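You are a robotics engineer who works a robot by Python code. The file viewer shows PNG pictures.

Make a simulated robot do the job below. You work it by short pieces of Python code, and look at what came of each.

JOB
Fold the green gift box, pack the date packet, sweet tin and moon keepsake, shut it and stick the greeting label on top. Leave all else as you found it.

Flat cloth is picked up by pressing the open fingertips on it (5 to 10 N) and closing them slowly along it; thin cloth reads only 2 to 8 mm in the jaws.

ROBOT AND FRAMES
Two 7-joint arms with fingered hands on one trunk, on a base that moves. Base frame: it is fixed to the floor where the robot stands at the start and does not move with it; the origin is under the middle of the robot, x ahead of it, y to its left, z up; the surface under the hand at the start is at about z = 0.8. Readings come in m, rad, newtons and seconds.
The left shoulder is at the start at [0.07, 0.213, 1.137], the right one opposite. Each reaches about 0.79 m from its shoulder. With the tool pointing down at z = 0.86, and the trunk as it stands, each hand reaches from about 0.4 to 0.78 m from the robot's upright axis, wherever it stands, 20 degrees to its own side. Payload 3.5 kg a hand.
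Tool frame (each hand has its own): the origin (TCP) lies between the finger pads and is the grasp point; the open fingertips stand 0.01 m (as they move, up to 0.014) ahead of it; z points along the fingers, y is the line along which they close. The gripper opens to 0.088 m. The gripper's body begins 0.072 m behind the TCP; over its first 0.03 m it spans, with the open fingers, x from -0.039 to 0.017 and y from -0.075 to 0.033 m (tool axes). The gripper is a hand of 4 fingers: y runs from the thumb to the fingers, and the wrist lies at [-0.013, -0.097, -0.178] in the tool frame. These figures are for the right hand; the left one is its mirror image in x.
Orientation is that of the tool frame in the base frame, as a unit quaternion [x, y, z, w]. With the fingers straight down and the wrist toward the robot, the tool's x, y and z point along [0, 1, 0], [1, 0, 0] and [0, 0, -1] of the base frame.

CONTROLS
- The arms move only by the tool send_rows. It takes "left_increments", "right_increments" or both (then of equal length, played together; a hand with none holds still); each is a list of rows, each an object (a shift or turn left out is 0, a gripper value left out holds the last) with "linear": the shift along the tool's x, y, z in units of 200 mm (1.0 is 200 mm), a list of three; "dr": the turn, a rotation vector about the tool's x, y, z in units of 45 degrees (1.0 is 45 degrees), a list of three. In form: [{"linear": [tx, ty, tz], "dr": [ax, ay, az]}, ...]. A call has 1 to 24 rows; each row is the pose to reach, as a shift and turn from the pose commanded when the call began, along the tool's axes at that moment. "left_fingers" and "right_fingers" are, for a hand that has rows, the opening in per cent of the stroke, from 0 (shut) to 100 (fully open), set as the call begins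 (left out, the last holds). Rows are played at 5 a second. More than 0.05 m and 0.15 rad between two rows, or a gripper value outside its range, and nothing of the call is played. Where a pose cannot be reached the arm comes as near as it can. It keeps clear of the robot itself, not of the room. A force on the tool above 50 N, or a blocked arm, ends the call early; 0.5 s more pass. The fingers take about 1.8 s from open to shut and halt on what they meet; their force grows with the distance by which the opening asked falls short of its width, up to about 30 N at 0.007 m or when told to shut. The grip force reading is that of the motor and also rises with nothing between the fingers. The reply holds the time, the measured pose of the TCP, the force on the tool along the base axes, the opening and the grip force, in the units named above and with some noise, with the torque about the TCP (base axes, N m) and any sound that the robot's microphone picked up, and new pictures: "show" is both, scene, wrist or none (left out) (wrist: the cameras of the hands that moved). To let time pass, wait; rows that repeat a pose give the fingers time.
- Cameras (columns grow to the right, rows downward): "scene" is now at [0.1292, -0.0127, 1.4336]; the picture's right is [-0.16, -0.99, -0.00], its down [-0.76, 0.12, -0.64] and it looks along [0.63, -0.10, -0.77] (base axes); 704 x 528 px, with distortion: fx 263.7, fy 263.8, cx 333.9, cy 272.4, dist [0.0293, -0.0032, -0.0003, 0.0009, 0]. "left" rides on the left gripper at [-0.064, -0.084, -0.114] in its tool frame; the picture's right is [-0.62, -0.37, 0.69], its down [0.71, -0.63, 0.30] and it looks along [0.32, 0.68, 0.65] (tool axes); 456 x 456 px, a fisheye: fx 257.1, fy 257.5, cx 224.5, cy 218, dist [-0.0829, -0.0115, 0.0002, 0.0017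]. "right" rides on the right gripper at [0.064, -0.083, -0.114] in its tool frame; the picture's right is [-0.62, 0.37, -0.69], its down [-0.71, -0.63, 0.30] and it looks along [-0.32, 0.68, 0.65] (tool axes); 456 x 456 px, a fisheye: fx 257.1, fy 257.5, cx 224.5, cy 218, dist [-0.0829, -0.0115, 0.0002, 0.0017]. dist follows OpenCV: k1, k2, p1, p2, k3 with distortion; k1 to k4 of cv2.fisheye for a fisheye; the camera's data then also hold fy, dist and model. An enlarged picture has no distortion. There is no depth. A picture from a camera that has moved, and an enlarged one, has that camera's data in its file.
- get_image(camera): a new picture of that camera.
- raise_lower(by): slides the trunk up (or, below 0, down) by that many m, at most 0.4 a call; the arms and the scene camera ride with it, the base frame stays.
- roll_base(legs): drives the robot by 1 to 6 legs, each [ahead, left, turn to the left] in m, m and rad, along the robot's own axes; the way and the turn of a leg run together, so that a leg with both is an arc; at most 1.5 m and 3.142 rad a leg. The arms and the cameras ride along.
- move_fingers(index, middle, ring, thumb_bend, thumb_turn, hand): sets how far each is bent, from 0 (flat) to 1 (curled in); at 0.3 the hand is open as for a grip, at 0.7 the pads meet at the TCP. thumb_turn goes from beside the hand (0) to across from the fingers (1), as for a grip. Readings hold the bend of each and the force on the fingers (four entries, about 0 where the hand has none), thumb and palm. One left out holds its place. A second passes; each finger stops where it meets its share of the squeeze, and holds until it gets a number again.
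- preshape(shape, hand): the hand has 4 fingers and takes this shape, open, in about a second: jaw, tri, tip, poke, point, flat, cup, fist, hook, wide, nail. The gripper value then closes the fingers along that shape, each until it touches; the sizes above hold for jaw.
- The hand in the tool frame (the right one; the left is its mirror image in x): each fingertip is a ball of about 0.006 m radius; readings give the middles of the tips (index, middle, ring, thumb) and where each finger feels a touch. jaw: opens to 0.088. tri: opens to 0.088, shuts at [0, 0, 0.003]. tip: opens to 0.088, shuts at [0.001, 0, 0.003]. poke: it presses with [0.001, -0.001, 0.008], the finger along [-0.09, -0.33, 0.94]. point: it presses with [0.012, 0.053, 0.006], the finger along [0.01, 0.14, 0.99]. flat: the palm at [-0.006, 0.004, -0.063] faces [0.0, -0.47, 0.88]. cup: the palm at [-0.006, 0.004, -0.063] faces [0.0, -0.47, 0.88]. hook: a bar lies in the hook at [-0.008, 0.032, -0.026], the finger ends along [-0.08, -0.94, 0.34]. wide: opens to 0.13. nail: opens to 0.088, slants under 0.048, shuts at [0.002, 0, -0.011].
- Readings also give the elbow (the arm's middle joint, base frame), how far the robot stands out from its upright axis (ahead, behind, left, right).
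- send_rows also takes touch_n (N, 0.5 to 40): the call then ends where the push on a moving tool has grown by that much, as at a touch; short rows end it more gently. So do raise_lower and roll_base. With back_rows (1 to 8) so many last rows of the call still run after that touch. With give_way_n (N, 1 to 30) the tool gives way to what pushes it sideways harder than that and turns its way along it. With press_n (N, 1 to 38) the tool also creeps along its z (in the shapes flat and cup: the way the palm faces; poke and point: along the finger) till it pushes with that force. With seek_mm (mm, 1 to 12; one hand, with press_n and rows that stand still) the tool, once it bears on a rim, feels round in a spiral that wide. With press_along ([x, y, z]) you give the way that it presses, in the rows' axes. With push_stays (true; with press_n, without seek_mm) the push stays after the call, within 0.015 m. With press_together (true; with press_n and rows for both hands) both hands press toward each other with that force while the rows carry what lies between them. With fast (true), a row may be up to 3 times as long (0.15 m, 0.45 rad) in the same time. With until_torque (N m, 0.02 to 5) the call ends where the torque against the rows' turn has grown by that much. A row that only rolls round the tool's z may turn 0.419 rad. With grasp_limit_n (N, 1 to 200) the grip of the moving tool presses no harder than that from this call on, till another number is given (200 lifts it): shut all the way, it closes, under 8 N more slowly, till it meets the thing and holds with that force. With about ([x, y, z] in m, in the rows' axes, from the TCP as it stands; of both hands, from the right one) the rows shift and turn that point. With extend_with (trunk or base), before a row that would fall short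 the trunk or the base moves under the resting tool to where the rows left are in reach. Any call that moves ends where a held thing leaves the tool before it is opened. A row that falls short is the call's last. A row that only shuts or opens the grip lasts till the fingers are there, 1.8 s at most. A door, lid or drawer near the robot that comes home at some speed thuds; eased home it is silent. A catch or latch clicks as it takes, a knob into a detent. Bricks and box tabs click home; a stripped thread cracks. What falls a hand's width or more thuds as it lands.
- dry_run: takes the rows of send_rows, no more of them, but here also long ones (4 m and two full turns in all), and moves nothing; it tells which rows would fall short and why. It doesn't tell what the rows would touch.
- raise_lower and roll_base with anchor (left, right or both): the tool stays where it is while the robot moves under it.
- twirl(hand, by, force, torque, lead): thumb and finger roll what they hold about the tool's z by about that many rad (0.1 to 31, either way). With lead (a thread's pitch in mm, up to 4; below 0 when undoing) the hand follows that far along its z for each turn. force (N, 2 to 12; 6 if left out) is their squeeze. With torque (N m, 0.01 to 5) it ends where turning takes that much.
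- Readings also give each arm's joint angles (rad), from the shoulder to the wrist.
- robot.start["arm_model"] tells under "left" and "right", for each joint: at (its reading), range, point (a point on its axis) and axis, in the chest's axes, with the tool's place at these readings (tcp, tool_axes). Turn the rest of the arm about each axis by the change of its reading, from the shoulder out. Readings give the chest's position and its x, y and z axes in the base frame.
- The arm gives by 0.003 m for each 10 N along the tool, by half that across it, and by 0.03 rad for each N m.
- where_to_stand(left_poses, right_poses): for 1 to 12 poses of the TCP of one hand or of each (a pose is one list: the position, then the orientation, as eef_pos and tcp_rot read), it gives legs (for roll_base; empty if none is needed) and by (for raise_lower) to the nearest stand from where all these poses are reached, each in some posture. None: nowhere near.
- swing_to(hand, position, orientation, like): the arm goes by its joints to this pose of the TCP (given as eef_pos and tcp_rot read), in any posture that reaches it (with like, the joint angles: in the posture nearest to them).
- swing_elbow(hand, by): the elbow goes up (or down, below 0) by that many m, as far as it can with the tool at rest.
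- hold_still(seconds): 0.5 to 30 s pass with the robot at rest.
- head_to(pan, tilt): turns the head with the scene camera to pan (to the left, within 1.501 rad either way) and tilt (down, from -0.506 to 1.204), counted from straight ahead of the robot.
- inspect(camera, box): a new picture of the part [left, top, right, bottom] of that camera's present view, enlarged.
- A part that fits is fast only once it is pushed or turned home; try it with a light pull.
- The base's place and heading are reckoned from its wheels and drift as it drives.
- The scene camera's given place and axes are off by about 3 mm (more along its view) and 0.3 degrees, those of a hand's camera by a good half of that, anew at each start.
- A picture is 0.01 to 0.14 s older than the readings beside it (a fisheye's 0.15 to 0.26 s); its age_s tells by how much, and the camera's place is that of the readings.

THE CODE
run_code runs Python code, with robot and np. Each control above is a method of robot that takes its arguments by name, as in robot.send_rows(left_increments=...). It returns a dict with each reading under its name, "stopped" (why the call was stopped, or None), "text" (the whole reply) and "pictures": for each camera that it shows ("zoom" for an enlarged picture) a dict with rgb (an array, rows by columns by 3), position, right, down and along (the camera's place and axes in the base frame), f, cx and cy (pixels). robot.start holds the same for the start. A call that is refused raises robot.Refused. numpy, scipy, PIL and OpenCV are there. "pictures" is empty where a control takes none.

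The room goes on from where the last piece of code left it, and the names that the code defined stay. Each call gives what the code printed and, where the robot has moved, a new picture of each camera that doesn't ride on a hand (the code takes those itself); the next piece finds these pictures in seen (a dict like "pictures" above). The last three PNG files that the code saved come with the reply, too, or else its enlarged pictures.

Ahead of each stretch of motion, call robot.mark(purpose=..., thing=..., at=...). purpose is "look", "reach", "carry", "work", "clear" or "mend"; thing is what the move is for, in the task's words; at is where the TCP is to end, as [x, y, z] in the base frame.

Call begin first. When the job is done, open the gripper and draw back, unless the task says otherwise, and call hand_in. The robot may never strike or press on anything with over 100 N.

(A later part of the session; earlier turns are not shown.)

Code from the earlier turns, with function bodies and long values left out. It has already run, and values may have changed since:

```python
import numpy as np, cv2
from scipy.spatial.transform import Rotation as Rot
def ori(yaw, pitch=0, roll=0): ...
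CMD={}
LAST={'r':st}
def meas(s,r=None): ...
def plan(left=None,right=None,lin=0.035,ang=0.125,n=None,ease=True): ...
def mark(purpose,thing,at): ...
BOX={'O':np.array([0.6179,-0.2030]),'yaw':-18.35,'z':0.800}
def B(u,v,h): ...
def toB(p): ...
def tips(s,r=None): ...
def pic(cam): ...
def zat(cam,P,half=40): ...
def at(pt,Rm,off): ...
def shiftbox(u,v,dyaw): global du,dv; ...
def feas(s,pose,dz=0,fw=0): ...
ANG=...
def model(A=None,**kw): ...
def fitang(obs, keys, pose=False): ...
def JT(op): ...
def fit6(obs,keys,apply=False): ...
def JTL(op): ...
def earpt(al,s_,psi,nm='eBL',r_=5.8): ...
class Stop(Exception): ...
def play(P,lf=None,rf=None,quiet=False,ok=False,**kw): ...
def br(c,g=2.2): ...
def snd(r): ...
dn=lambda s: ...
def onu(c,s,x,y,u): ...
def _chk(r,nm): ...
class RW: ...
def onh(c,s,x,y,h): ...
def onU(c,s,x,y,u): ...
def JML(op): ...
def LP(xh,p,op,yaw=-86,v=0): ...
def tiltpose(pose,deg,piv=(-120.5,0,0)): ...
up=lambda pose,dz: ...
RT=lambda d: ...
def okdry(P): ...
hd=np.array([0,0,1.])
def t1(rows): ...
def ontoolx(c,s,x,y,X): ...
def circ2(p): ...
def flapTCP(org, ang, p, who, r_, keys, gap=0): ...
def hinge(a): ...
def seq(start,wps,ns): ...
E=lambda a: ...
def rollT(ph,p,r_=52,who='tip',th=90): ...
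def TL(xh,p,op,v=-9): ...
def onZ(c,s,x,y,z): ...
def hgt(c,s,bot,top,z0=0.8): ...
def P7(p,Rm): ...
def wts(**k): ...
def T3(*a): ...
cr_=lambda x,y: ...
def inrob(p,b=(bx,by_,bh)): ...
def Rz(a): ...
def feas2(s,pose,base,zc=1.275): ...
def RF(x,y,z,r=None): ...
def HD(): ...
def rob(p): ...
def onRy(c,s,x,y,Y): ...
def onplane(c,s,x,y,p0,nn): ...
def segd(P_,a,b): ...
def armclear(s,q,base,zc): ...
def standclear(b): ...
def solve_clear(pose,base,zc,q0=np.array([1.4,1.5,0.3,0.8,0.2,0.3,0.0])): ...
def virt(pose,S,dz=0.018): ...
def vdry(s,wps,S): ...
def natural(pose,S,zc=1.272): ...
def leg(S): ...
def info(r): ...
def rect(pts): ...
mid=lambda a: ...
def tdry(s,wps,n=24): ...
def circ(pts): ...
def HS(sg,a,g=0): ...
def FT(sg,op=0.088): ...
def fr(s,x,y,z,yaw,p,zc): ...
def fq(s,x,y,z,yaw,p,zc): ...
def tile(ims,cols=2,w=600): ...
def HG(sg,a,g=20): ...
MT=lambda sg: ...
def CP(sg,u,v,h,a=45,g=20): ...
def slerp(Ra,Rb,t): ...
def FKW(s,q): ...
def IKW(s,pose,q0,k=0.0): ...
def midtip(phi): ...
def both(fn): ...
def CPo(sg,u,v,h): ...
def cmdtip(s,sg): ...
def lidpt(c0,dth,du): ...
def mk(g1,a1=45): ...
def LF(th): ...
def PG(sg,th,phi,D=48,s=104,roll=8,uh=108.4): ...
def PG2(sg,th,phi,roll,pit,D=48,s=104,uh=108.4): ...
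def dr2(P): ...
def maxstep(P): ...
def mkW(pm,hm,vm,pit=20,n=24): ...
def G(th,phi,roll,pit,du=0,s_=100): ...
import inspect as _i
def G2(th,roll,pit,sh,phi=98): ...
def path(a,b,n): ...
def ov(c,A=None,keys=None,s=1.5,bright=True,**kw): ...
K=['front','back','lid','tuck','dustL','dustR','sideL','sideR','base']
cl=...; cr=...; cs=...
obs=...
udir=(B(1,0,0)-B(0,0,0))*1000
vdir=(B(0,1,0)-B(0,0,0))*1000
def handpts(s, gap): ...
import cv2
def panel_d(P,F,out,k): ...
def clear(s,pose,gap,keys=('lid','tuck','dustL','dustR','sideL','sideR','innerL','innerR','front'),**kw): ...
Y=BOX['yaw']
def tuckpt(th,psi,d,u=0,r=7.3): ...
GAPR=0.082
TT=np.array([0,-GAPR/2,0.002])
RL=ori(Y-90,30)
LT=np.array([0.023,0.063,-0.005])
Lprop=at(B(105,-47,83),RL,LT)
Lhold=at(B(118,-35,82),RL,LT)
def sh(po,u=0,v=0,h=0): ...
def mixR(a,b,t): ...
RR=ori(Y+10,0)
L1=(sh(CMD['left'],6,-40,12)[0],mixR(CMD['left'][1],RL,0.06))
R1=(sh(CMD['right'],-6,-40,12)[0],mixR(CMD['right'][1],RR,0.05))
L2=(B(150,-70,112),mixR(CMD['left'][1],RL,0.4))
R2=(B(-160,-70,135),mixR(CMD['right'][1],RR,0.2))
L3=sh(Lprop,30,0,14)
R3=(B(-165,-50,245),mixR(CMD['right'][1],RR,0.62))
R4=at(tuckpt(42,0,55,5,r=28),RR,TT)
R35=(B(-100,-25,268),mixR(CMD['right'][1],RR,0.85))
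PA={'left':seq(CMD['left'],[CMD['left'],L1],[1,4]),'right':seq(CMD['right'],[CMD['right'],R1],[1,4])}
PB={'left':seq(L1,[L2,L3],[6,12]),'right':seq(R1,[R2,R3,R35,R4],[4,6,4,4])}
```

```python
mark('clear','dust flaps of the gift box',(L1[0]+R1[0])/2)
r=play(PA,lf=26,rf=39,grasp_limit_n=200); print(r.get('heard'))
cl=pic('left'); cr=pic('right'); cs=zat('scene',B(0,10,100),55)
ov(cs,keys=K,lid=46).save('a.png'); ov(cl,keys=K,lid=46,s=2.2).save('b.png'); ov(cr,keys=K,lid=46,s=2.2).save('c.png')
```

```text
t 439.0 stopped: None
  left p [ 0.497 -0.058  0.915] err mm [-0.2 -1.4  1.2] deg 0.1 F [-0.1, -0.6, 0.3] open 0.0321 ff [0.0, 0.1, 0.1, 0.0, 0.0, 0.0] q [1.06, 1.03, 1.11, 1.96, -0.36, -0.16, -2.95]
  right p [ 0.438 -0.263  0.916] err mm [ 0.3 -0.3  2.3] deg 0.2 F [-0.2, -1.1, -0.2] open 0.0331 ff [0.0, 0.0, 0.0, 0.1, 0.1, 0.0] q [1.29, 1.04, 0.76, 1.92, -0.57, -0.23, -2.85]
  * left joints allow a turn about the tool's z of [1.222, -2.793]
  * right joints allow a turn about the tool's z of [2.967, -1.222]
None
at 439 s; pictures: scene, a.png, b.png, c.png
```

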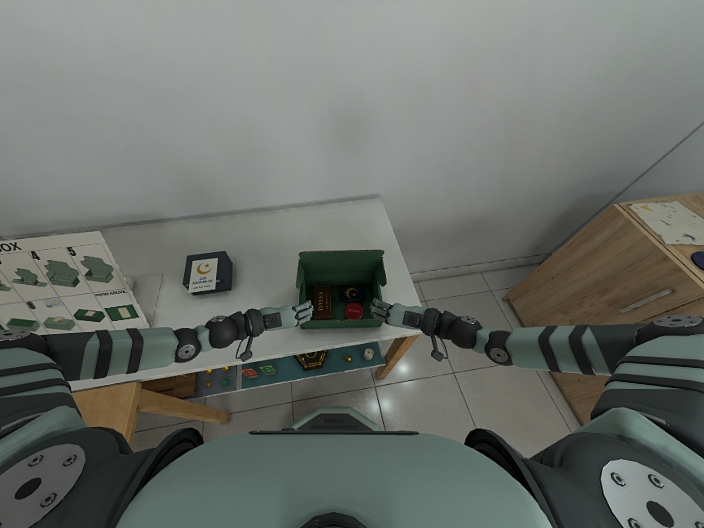

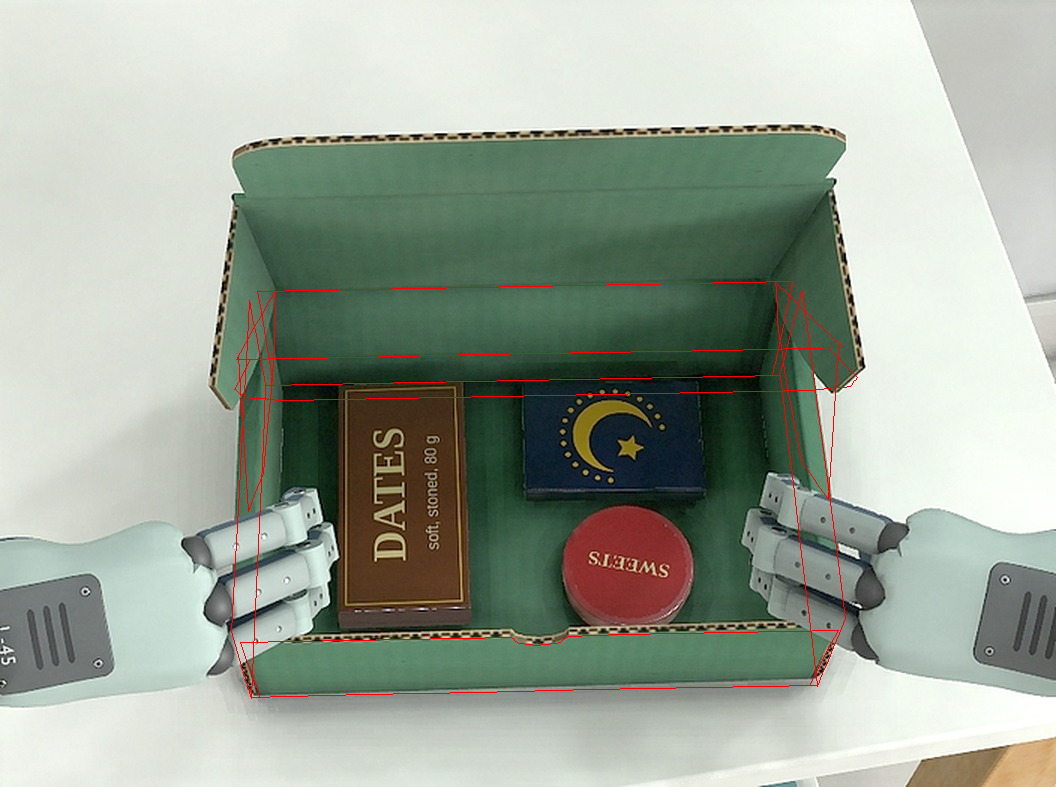

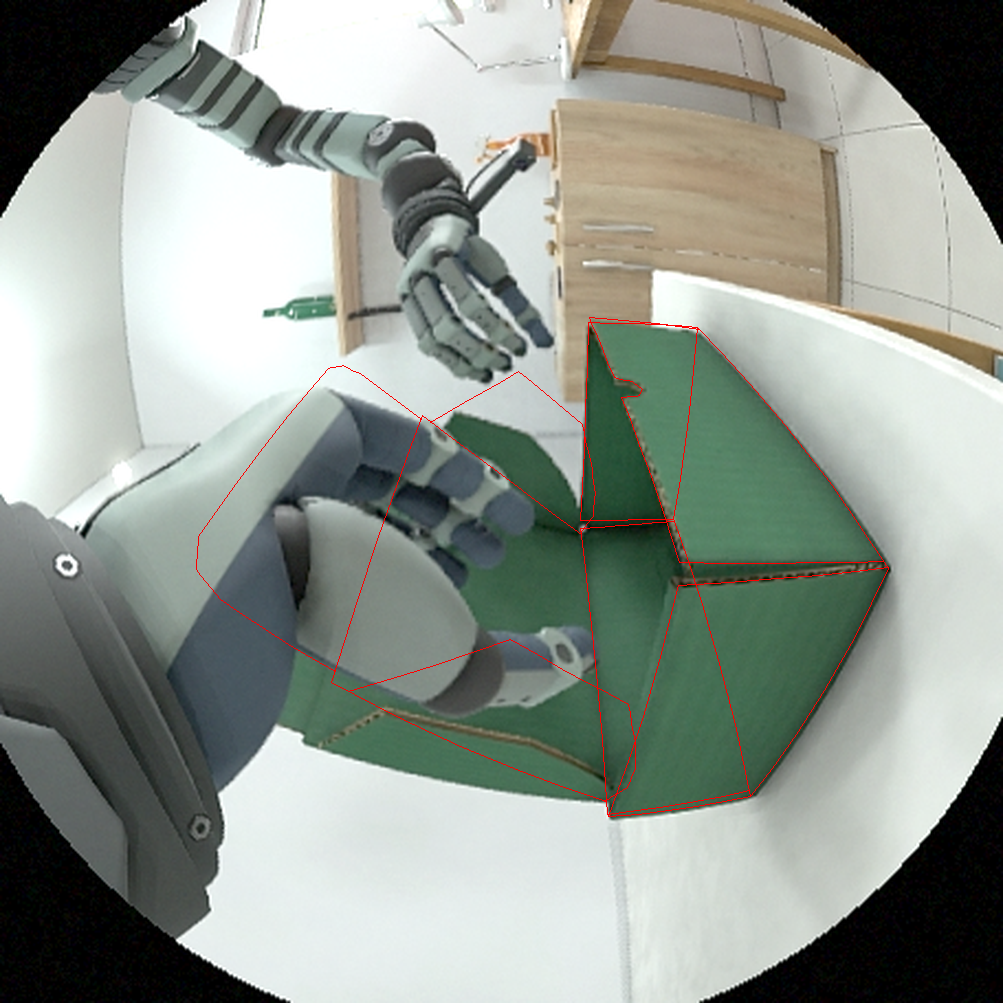

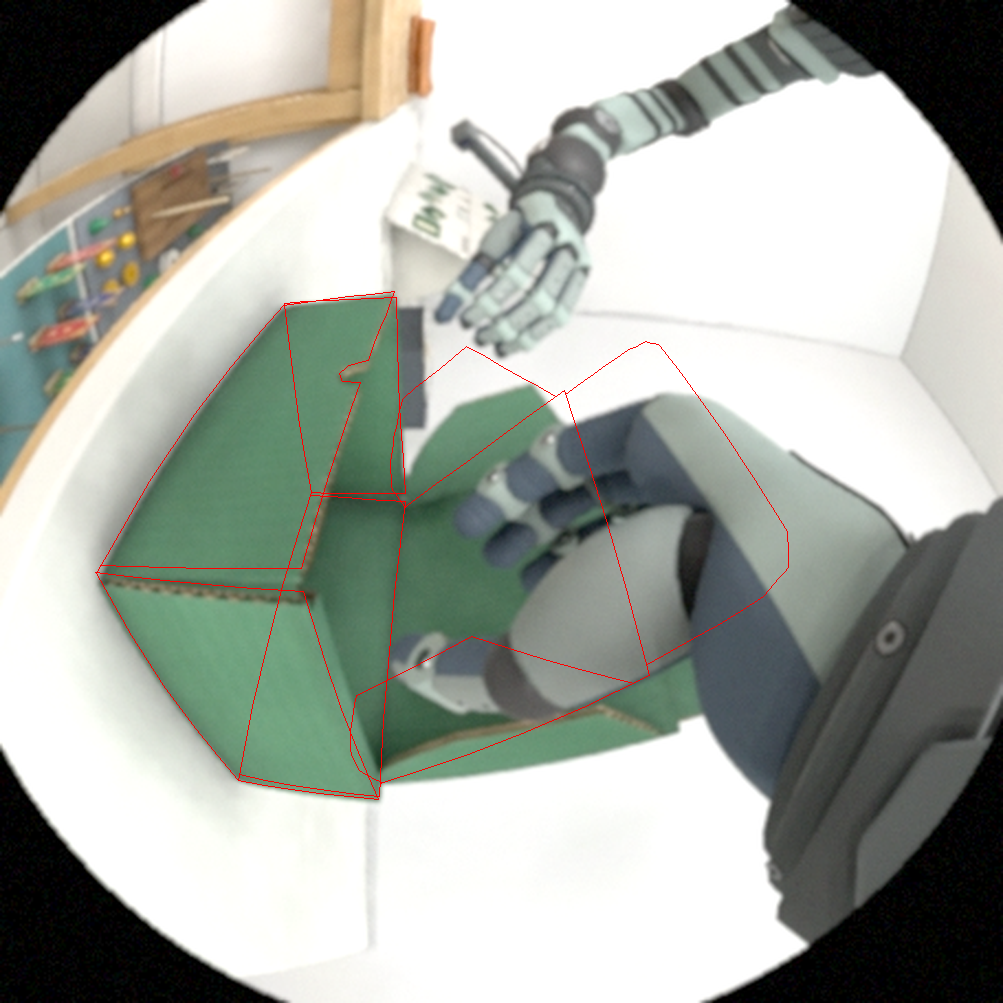

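```python
zl=zat('left',B(110,62,78),32); zr=zat('right',B(-110,62,78),32); zlr=zat('left',B(-110,62,78),22); zrl=zat('right',B(110,62,78),22)
zs1=zat('scene',B(110,62,78),14); zs2=zat('scene',B(-110,62,78),14)
tile([br(zl),br(zr),br(zrl),br(zlr)],2,700).save('a.png'); tile([br(zs1,3),br(zs2,3)],2,700).save('b.png')
obs=[(cs,1.5,234,196,'lid',108,145),(cs,1.5,835,181,'lid',-108,145),(cs,1.5,273,140,'tuck',84,68),(cs,1.5,806,128,'tuck',-84,68),
(cs,1.5,213,387,'dustL',117,64),(cs,1.5,861,371,'dustR',117,64),(cs,1.5,230,407,'dustL',62,64),(cs,1.5,835,391,'dustR',62,64),
(cl,2.2,888,570,'base',119,-75),(cl,2.2,752,796,'base',119,75),(cl,2.2,697,329,'base',-119,-75),(cl,2.2,382,712,'dustL',117,64),(cl,2.2,531,741,'dustL',62,64),
(cr,2.2,100,583,'base',-119,-75),(cr,2.2,238,780,'base',-119,75),(cr,2.2,285,307,'base',119,-75),(cr,2.2,600,708,'dustR',117,64)]
ANG.update(lid=24,dustL=77,dustR=77)
x=fit6(obs,['lid','tuck','dustL','dustR'])
```

```text
shift [-0.1  1.9 -0.5] rot [-0.6  0.2 -0.3] {'lid': np.float64(23.7), 'tuck': np.float64(1.2), 'dustL': np.float64(80.8), 'dustR': np.float64(80.4)} res [-0.4, 0.1, 0.2, 0.3, 2.7, 0.1, -1.7, 0.0, 0.2, -0.7, 0.5, -0.9, 1.0, 1.3, -0.2, 1.6, -0.5, 0.1, 0.5, 0.6, -0.4, 1.5, -0.8, -0.0, 1.2, 1.4, 0.1, -0.8, 0.5, 0.7, -0.2, -0.6, 1.0, -0.4]
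corners [[119.0, 76.0, -0.0], [119.0, -74.0, 1.0], [-119.0, -72.0, 2.0], [-119.0, 78.0, 1.0]]
at 439 s; pictures: a.png, b.png
```

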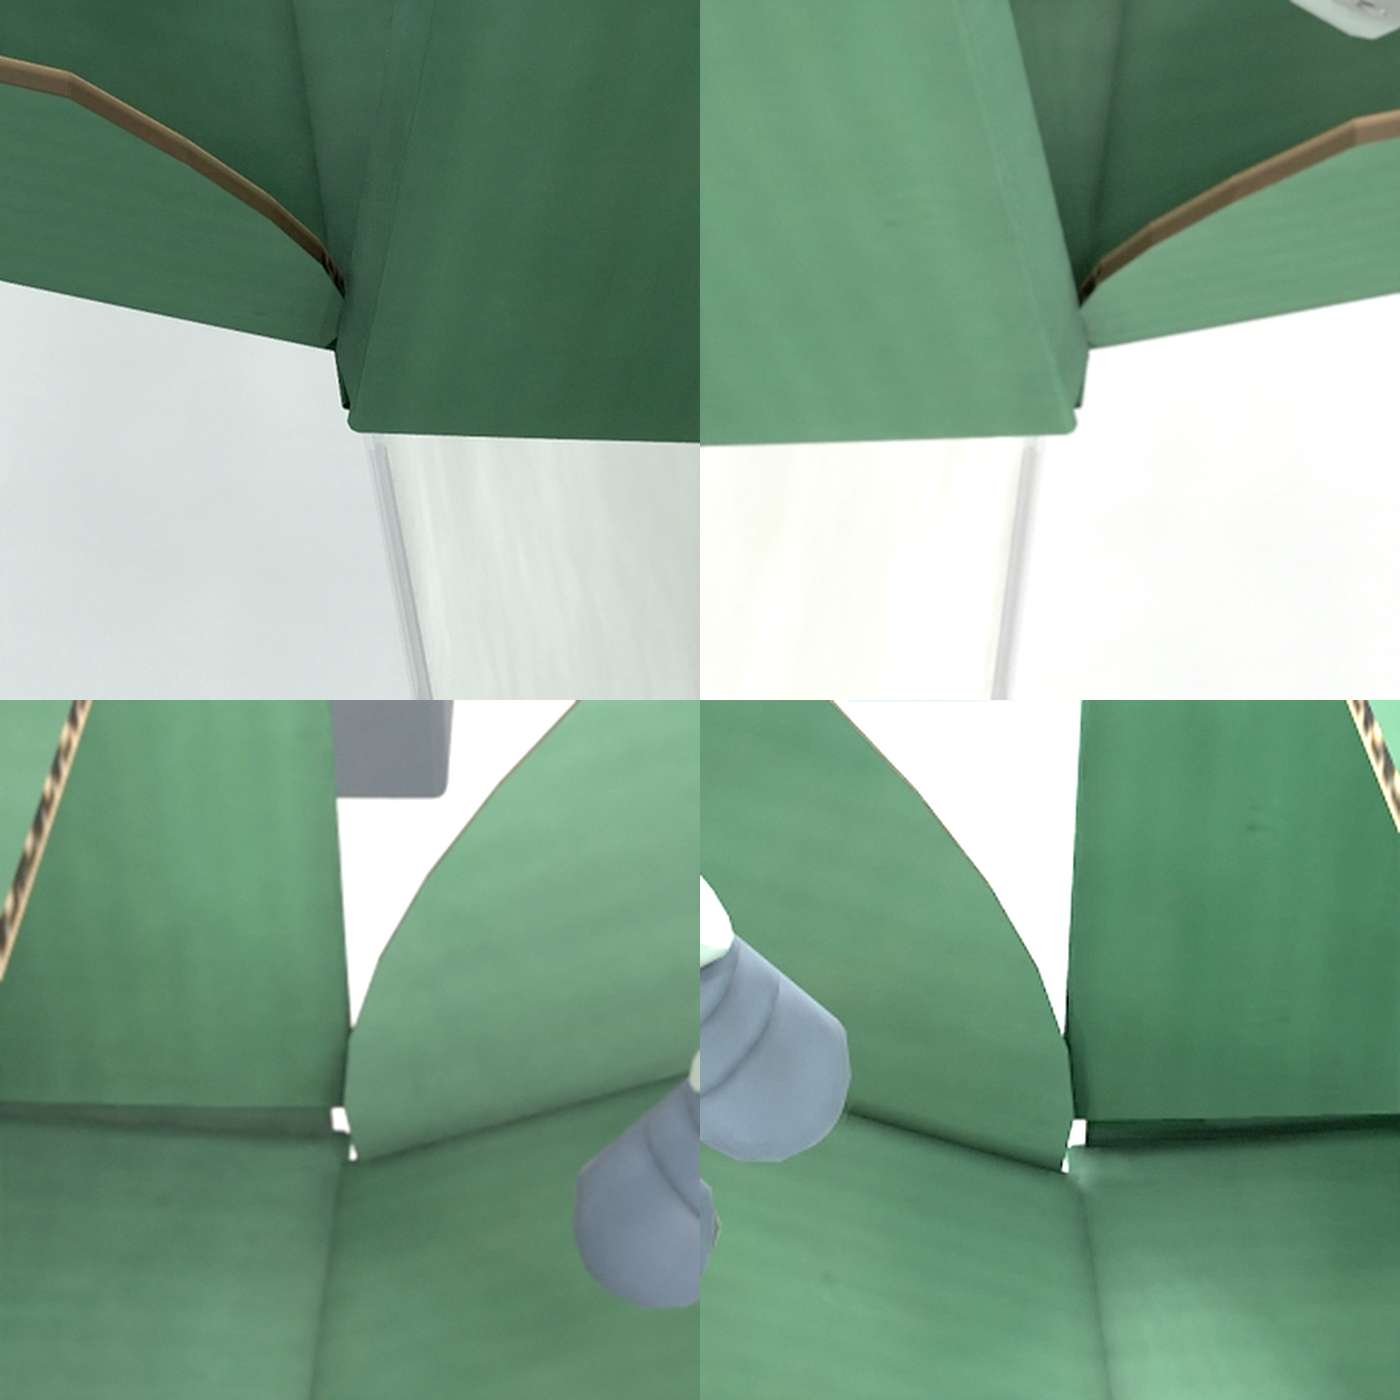

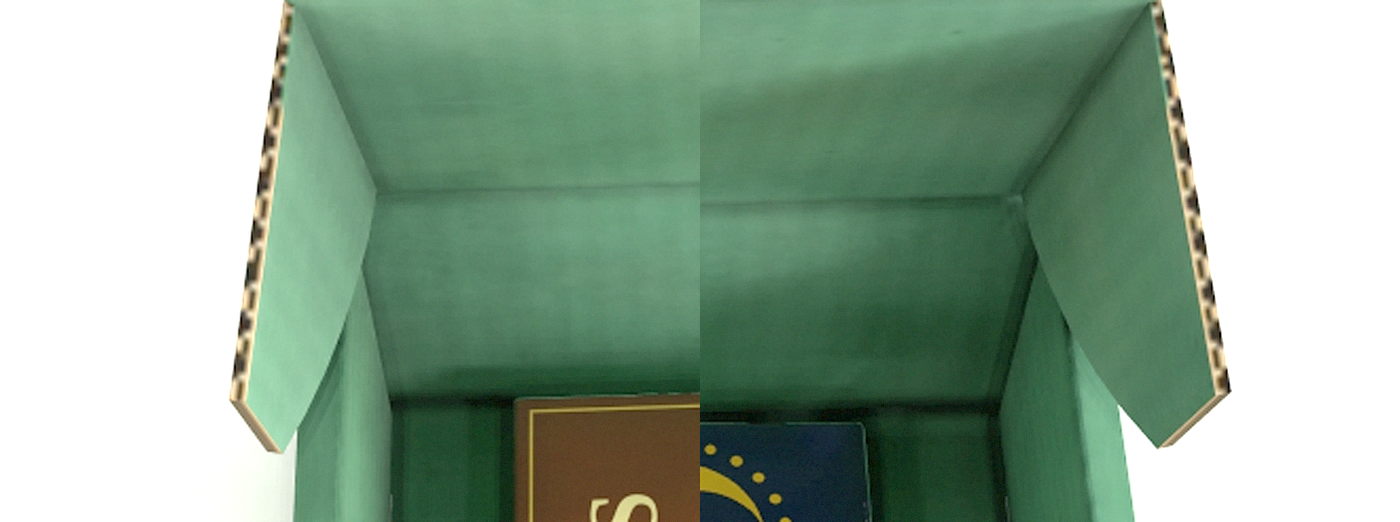

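```python
shiftbox(0,1,0); ANG.update(lid=23.7,dustL=80.6,dustR=80.6,tuck=1)
Lprop=at(B(105,-47,80),RL,LT); Lpre=sh(Lprop,0,0,11)
L2=(B(135,-68,108),mixR(CMD['left'][1],RL,0.45))
R2=(B(-160,-62,150),mixR(CMD['right'][1],RR,0.22)); R3=(B(-165,10,245),mixR(CMD['right'][1],RR,0.6))
R35=at(B(-100,42,272),mixR(CMD['right'][1],RR,0.85),TT)
R4=at(tuckpt(20,1,55,5,r=19),RR,TT)
PB=plan(left=[L2,Lpre],right=[R2,R3,R35,R4],lin=0.036,ang=0.125); n=len(PB['left']); print(n,maxstep(PB))
print(dr2(PB))
for s in PB:
    for i,po in enumerate(PB[s]):
        g=min(0.046+(i+1)*0.009,0.126 if s=='left' else 0.082)
        c=clear(s,po,g); c={k:v for k,v in c.items() if v[0]<12}
        if c: print(s,i,c)
def thumbpose(th,psi,d,pit,hdg=10,u=5): return at(tuckpt(th,psi,d,u),ori(Y+hdg,pit),TT)
arc=[thumbpose(th,2,56,0) for th in np.linspace(20,51,6)]+[thumbpose(51,p,56-p/12,p/8) for p in np.linspace(12,65,5)]+[thumbpose(55,85,47,12),thumbpose(60,102,44,14),thumbpose(68,102,42,16)]
print(dr2({'right':PB['right'][1::2]+arc}))
```

```text
{'O': array([ 0.532, -0.179]), 'yaw': np.float64(-16.179868619435315), 'z': 0.8}
15 [np.float64(0.052), np.float64(0.122)]
every row is in reach
left 14 {'innerL': (11, 10), 'front': (11, 0)}
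right 14 {'tuck': (11, 30)}
every row is in reach
at 439 s; pictures: scene
```

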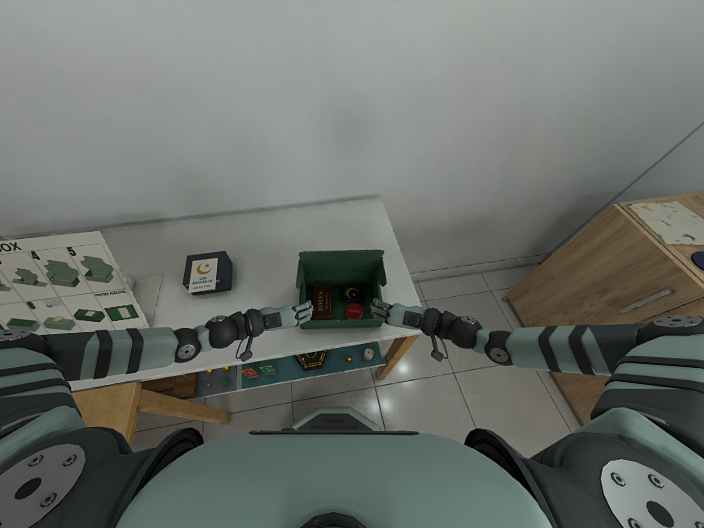

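```python
Lprop=at(B(105,-45,80),RL,LT); Lpre=sh(Lprop,0,0,12)
PB=plan(left=[L2,Lpre],right=[R2,R3,R35,R4],lin=0.036,ang=0.125)
mark('reach','tuck flap and left wall of the gift box',R4[0])
r=play(PB,lf=88,rf=80); print(r.get('heard'))
print(tips('left'),tips('right')); print(r['left_fingertips'],r['right_fingertips'])
cl=pic('left'); cr=pic('right'); cs=zat('scene',B(20,10,100),65)
ov(cs,keys=K).save('a.png'); ov(cl,keys=K,s=2.2).save('b.png'); ov(cr,keys=K,s=2.2).save('c.png')
```

```text
t 443.0 stopped: None
  left p [ 0.51  -0.01   0.857] err mm [ 0.1 -0.4  1.1] deg 0.3 F [0.4, 0.4, 0.7] open 0.1084 ff [0.0, 0.0, 0.0, 0.1, 0.0, 0.1] q [1.14, 0.89, 1.13, 1.47, 0.01, -0.75, -2.32]
  right p [ 0.601 -0.186  1.07 ] err mm [-0.7  1.1 -0.6] deg 0.3 F [-0.3, 0.4, -0.9] open 0.0694 ff [0.0, 0.0, 0.1, 0.0, 0.0, 0.0] q [1.93, 0.22, 1.22, 1.64, 1.06, 0.28, -0.36]
  * left joints allow a turn about the tool's z of [2.094, -6.109]
  * right joints allow a turn about the tool's z of [1.047, -2.269]
None
[[104.9 -73.3  92.1]
 [104.4 -58.2  93.5]
 [105.7 -45.5  95.7]
 [213.8 -67.6  31. ]] [[ 25.1 107.3 267.1]
 [ 11.3 109.4 267. ]
 [ -1.7 113.  269.7]
 [  5.8  26.5 268.4]]
[[-0.0053, 0.0623, -0.004], [0.0098, 0.0633, -0.005], [0.0225, 0.0633, -0.0076], [0.0, -0.0626, -0.006]] [[0.005, 0.0409, 0.0029], [-0.009, 0.0405, 0.0031], [-0.0224, 0.0418, 0.0004], [0.0002, -0.042, 0.0017]]
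at 443 s; pictures: scene, a.png, b.png, c.png
```

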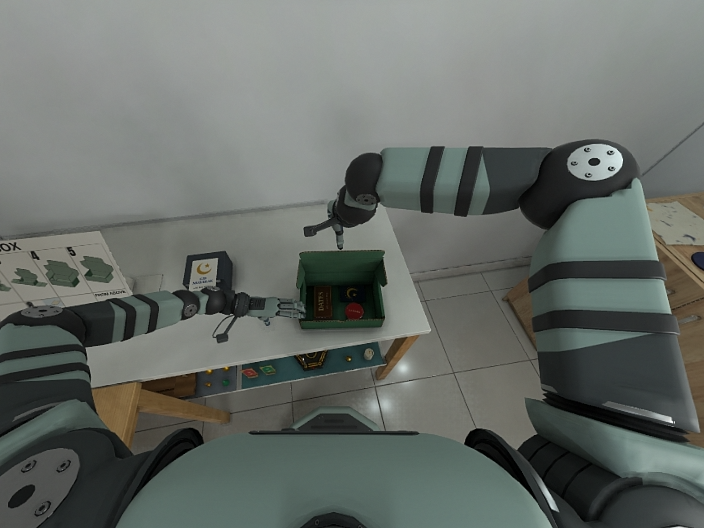

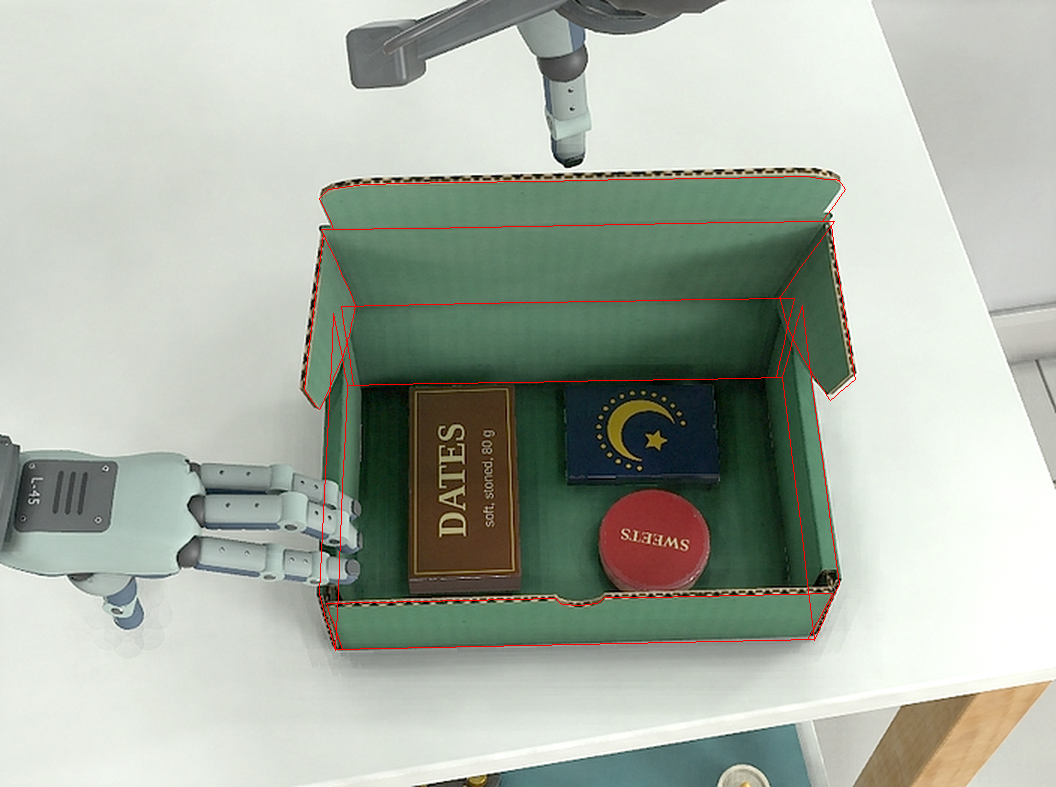

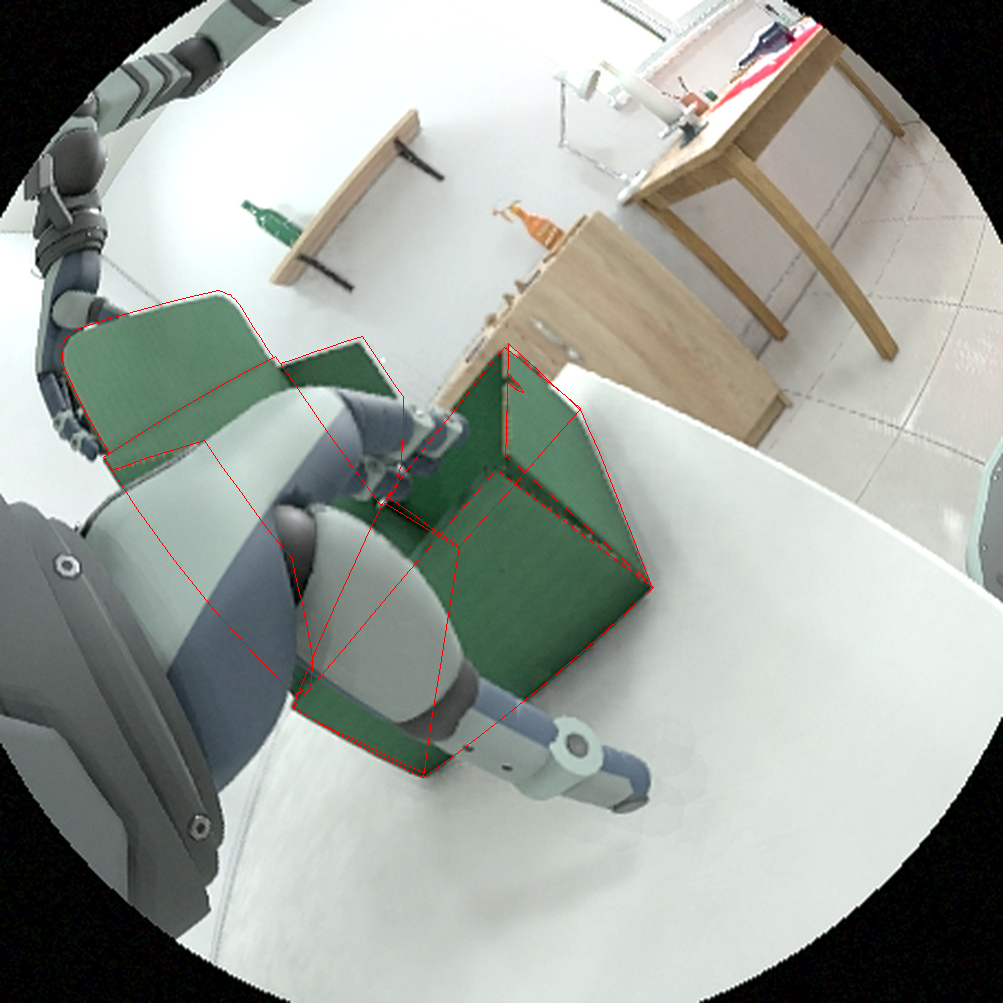

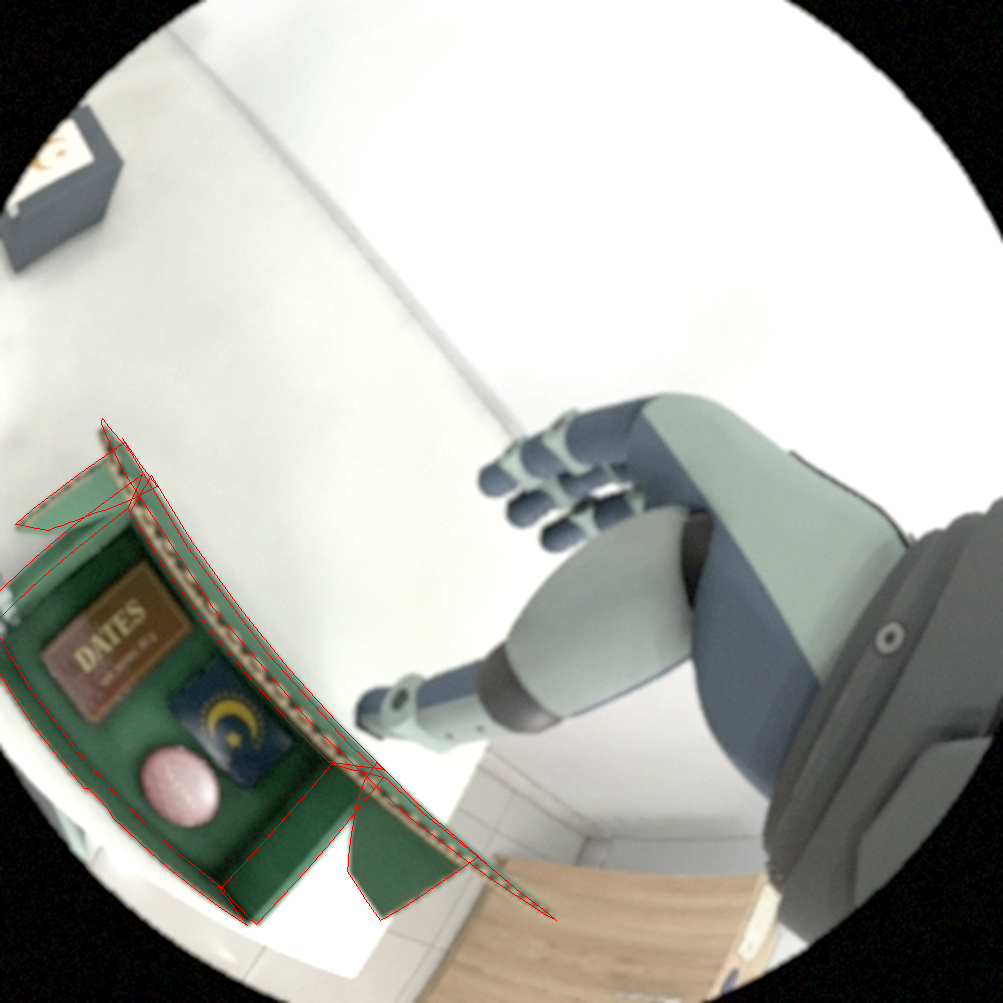

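```python
ft=np.array(r['left_fingertips'])
RL2=Rot.from_rotvec(udir*np.radians(6)).as_matrix()@RL
Lp=at(B(106.5,-58,77),RL2,ft[1]); print([toB(Lp[0]+Lp[1]@f).round(1) for f in ft])
mark('work','left wall of the gift box (hold it down)',Lp[0])
P={'left':seq(CMD['left'],[sh(Lp,0,0,9),Lp],[2,4])}
r=play(P,touch_n=7); print(tips('left'))
zl=zat('left',B(108,-50,82),60); cs=zat('scene',B(108,-50,82),25)
tile([br(zl),br(cs)],2,700).save('a.png')
```

```text
[array([106.9, -73.2,  77.2]), array([106.5, -58. ,  77. ]), array([107.8, -45.1,  77.9]), array([216. , -74.2,  16.3])]
t 444.7 stopped: None
  left p [ 0.508 -0.008  0.844] err mm [ 0.3 -0.8  1.3] deg 0.4 F [0.6, 0.6, -0.7] open 0.109 ff [0.0, 0.0, 0.0, 0.0, 0.0, 0.1] q [1.11, 0.84, 1.13, 1.37, 0.02, -0.83, -2.24]
  * left joints allow a turn about the tool's z of [2.269, -5.585]
[[105.  -72.7  79.6]
 [105.9 -57.7  78.4]
 [107.1 -44.9  79.3]
 [215.3 -73.4  17.4]]
at 445 s; pictures: scene, a.png
```

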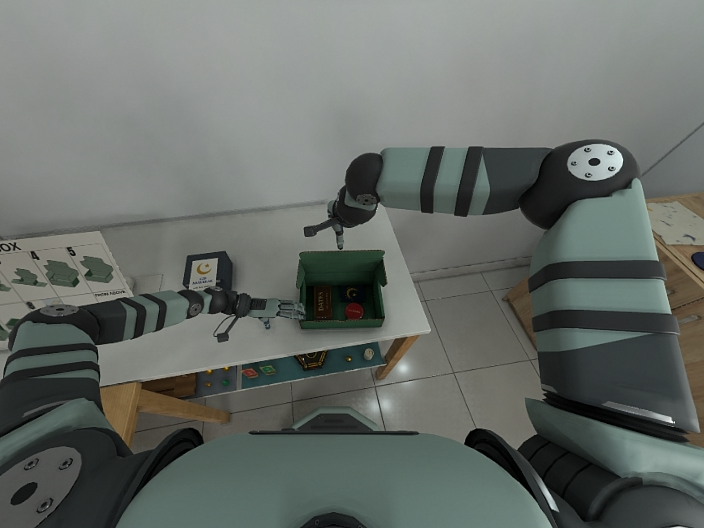

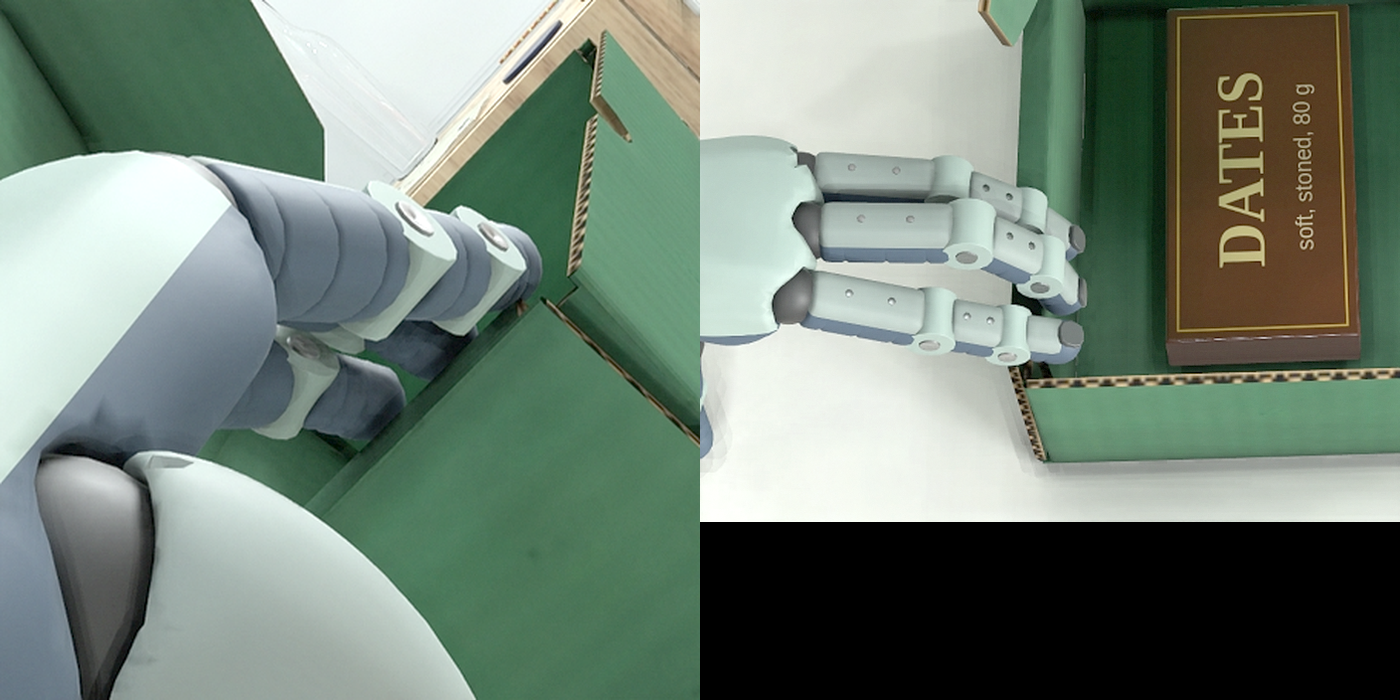

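```python
Lp=sh(CMD['left'],0.5,0,-8)
r=play({'left':seq(CMD['left'],[Lp],[5])},touch_n=7); print(tips('left'))
zl=zat('left',B(108,-50,82),60); cs=zat('scene',B(108,-50,82),25)
tile([br(zl),ov(cs,keys=K,s=1).convert('RGB').__array__()],2,700).save('a.png')
```

```text
t 446.2 stopped: None
  left p [ 0.508 -0.009  0.836] err mm [ 0.7 -2.8  2.1] deg 0.5 F [0.2, -1.4, 3.2] open 0.1161 ff [0.1, 1.1, 2.2, 0.0, 0.1, 0.1] q [1.09, 0.83, 1.13, 1.34, 0.0, -0.84, -2.24]
  * left_touch [None, [0.0089, 0.0599, -0.0107], [0.0228, 0.0609, -0.0132], None]
  * left joints allow a turn about the tool's z of [2.269, -5.76]
[[106.  -71.7  74.7]
 [104.6 -57.4  71.2]
 [105.  -43.4  74.3]
 [216.  -72.9   9.8]]
Traceback (most recent call last):
  File "code238", line 4, in <module>
    tile([br(zl),ov(cs,keys=K,s=1).convert('RGB').__array__()],2,700).save('a.png')
                 ^^^^^^^^^^^^^^^^^^^^^^^^^^^^^^^^^^^^^^^^^^
AttributeError: 'Image' object has no attribute '__array__'
at 446 s; pictures: scene, 1031_zoom.png, 1033_zoom.png
```

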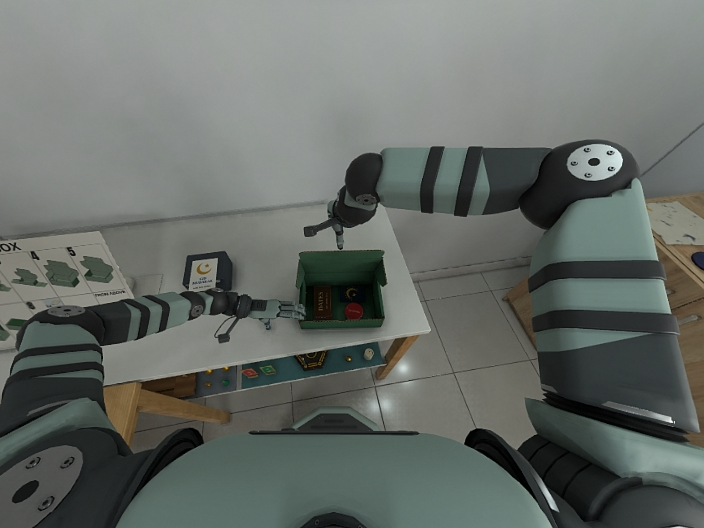

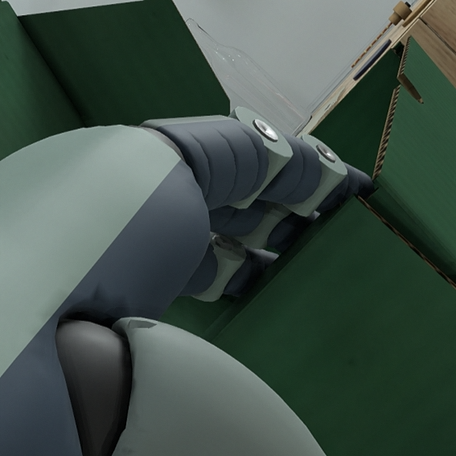

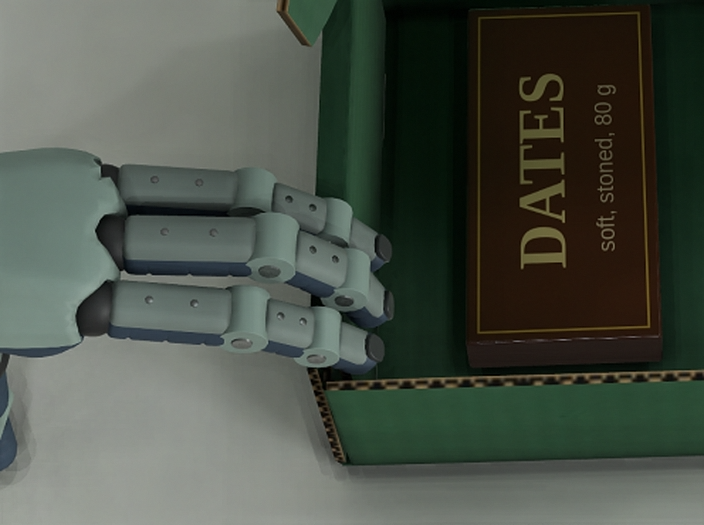

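```python
TT=np.array([0.0002,-0.042,0.0017])
arc=[thumbpose(th,2,55,0) for th in (19,22,25.5,29,32.5,36)]
mark('work','tuck flap of the gift box',thumbpose(50,65,50,8)[0])
r=play({'right':arc}); print(r.get('heard'),r['left_force'],r['left_finger forces']); print(tips('right'))
cl=pic('left'); cr=pic('right'); cs=zat('scene',B(20,10,100),65)
A=dict(lid=39,dustL=87,dustR=87,tuck=3)
ov(cs,keys=K,**A).save('a.png'); ov(cl,keys=K,s=2.2,**A).save('b.png'); ov(cr,keys=K,s=2.2,**A).save('c.png')
```

```text
t 447.9 stopped: None
  right p [ 0.543 -0.17   1.042] err mm [ 0.1 -0.3  0.5] deg 0.2 F [0.5, -1.0, 1.2] open 0.0685 ff [0.0, 0.1, 0.0, 0.0, 1.0, 0.0] q [1.9, 0.24, 1.22, 1.9, 1.13, 0.42, -0.14]
  * left_touch [None, None, [0.0253, 0.0572, -0.0168], None]
  * right_touch [None, None, None, [0.0021, -0.0486, 0.0081]]
  * right joints allow a turn about the tool's z of [1.047, -3.142]
None [-0.3, 0.9, 0.6] [0.0, 0.0, 1.2, 0.1, 0.0, 0.0]
[[ 24.   47.7 238.6]
 [ 10.1  49.8 238.5]
 [ -2.8  53.5 241.2]
 [  3.3 -33.  238.9]]
at 448 s; pictures: scene, a.png, b.png, c.png
```

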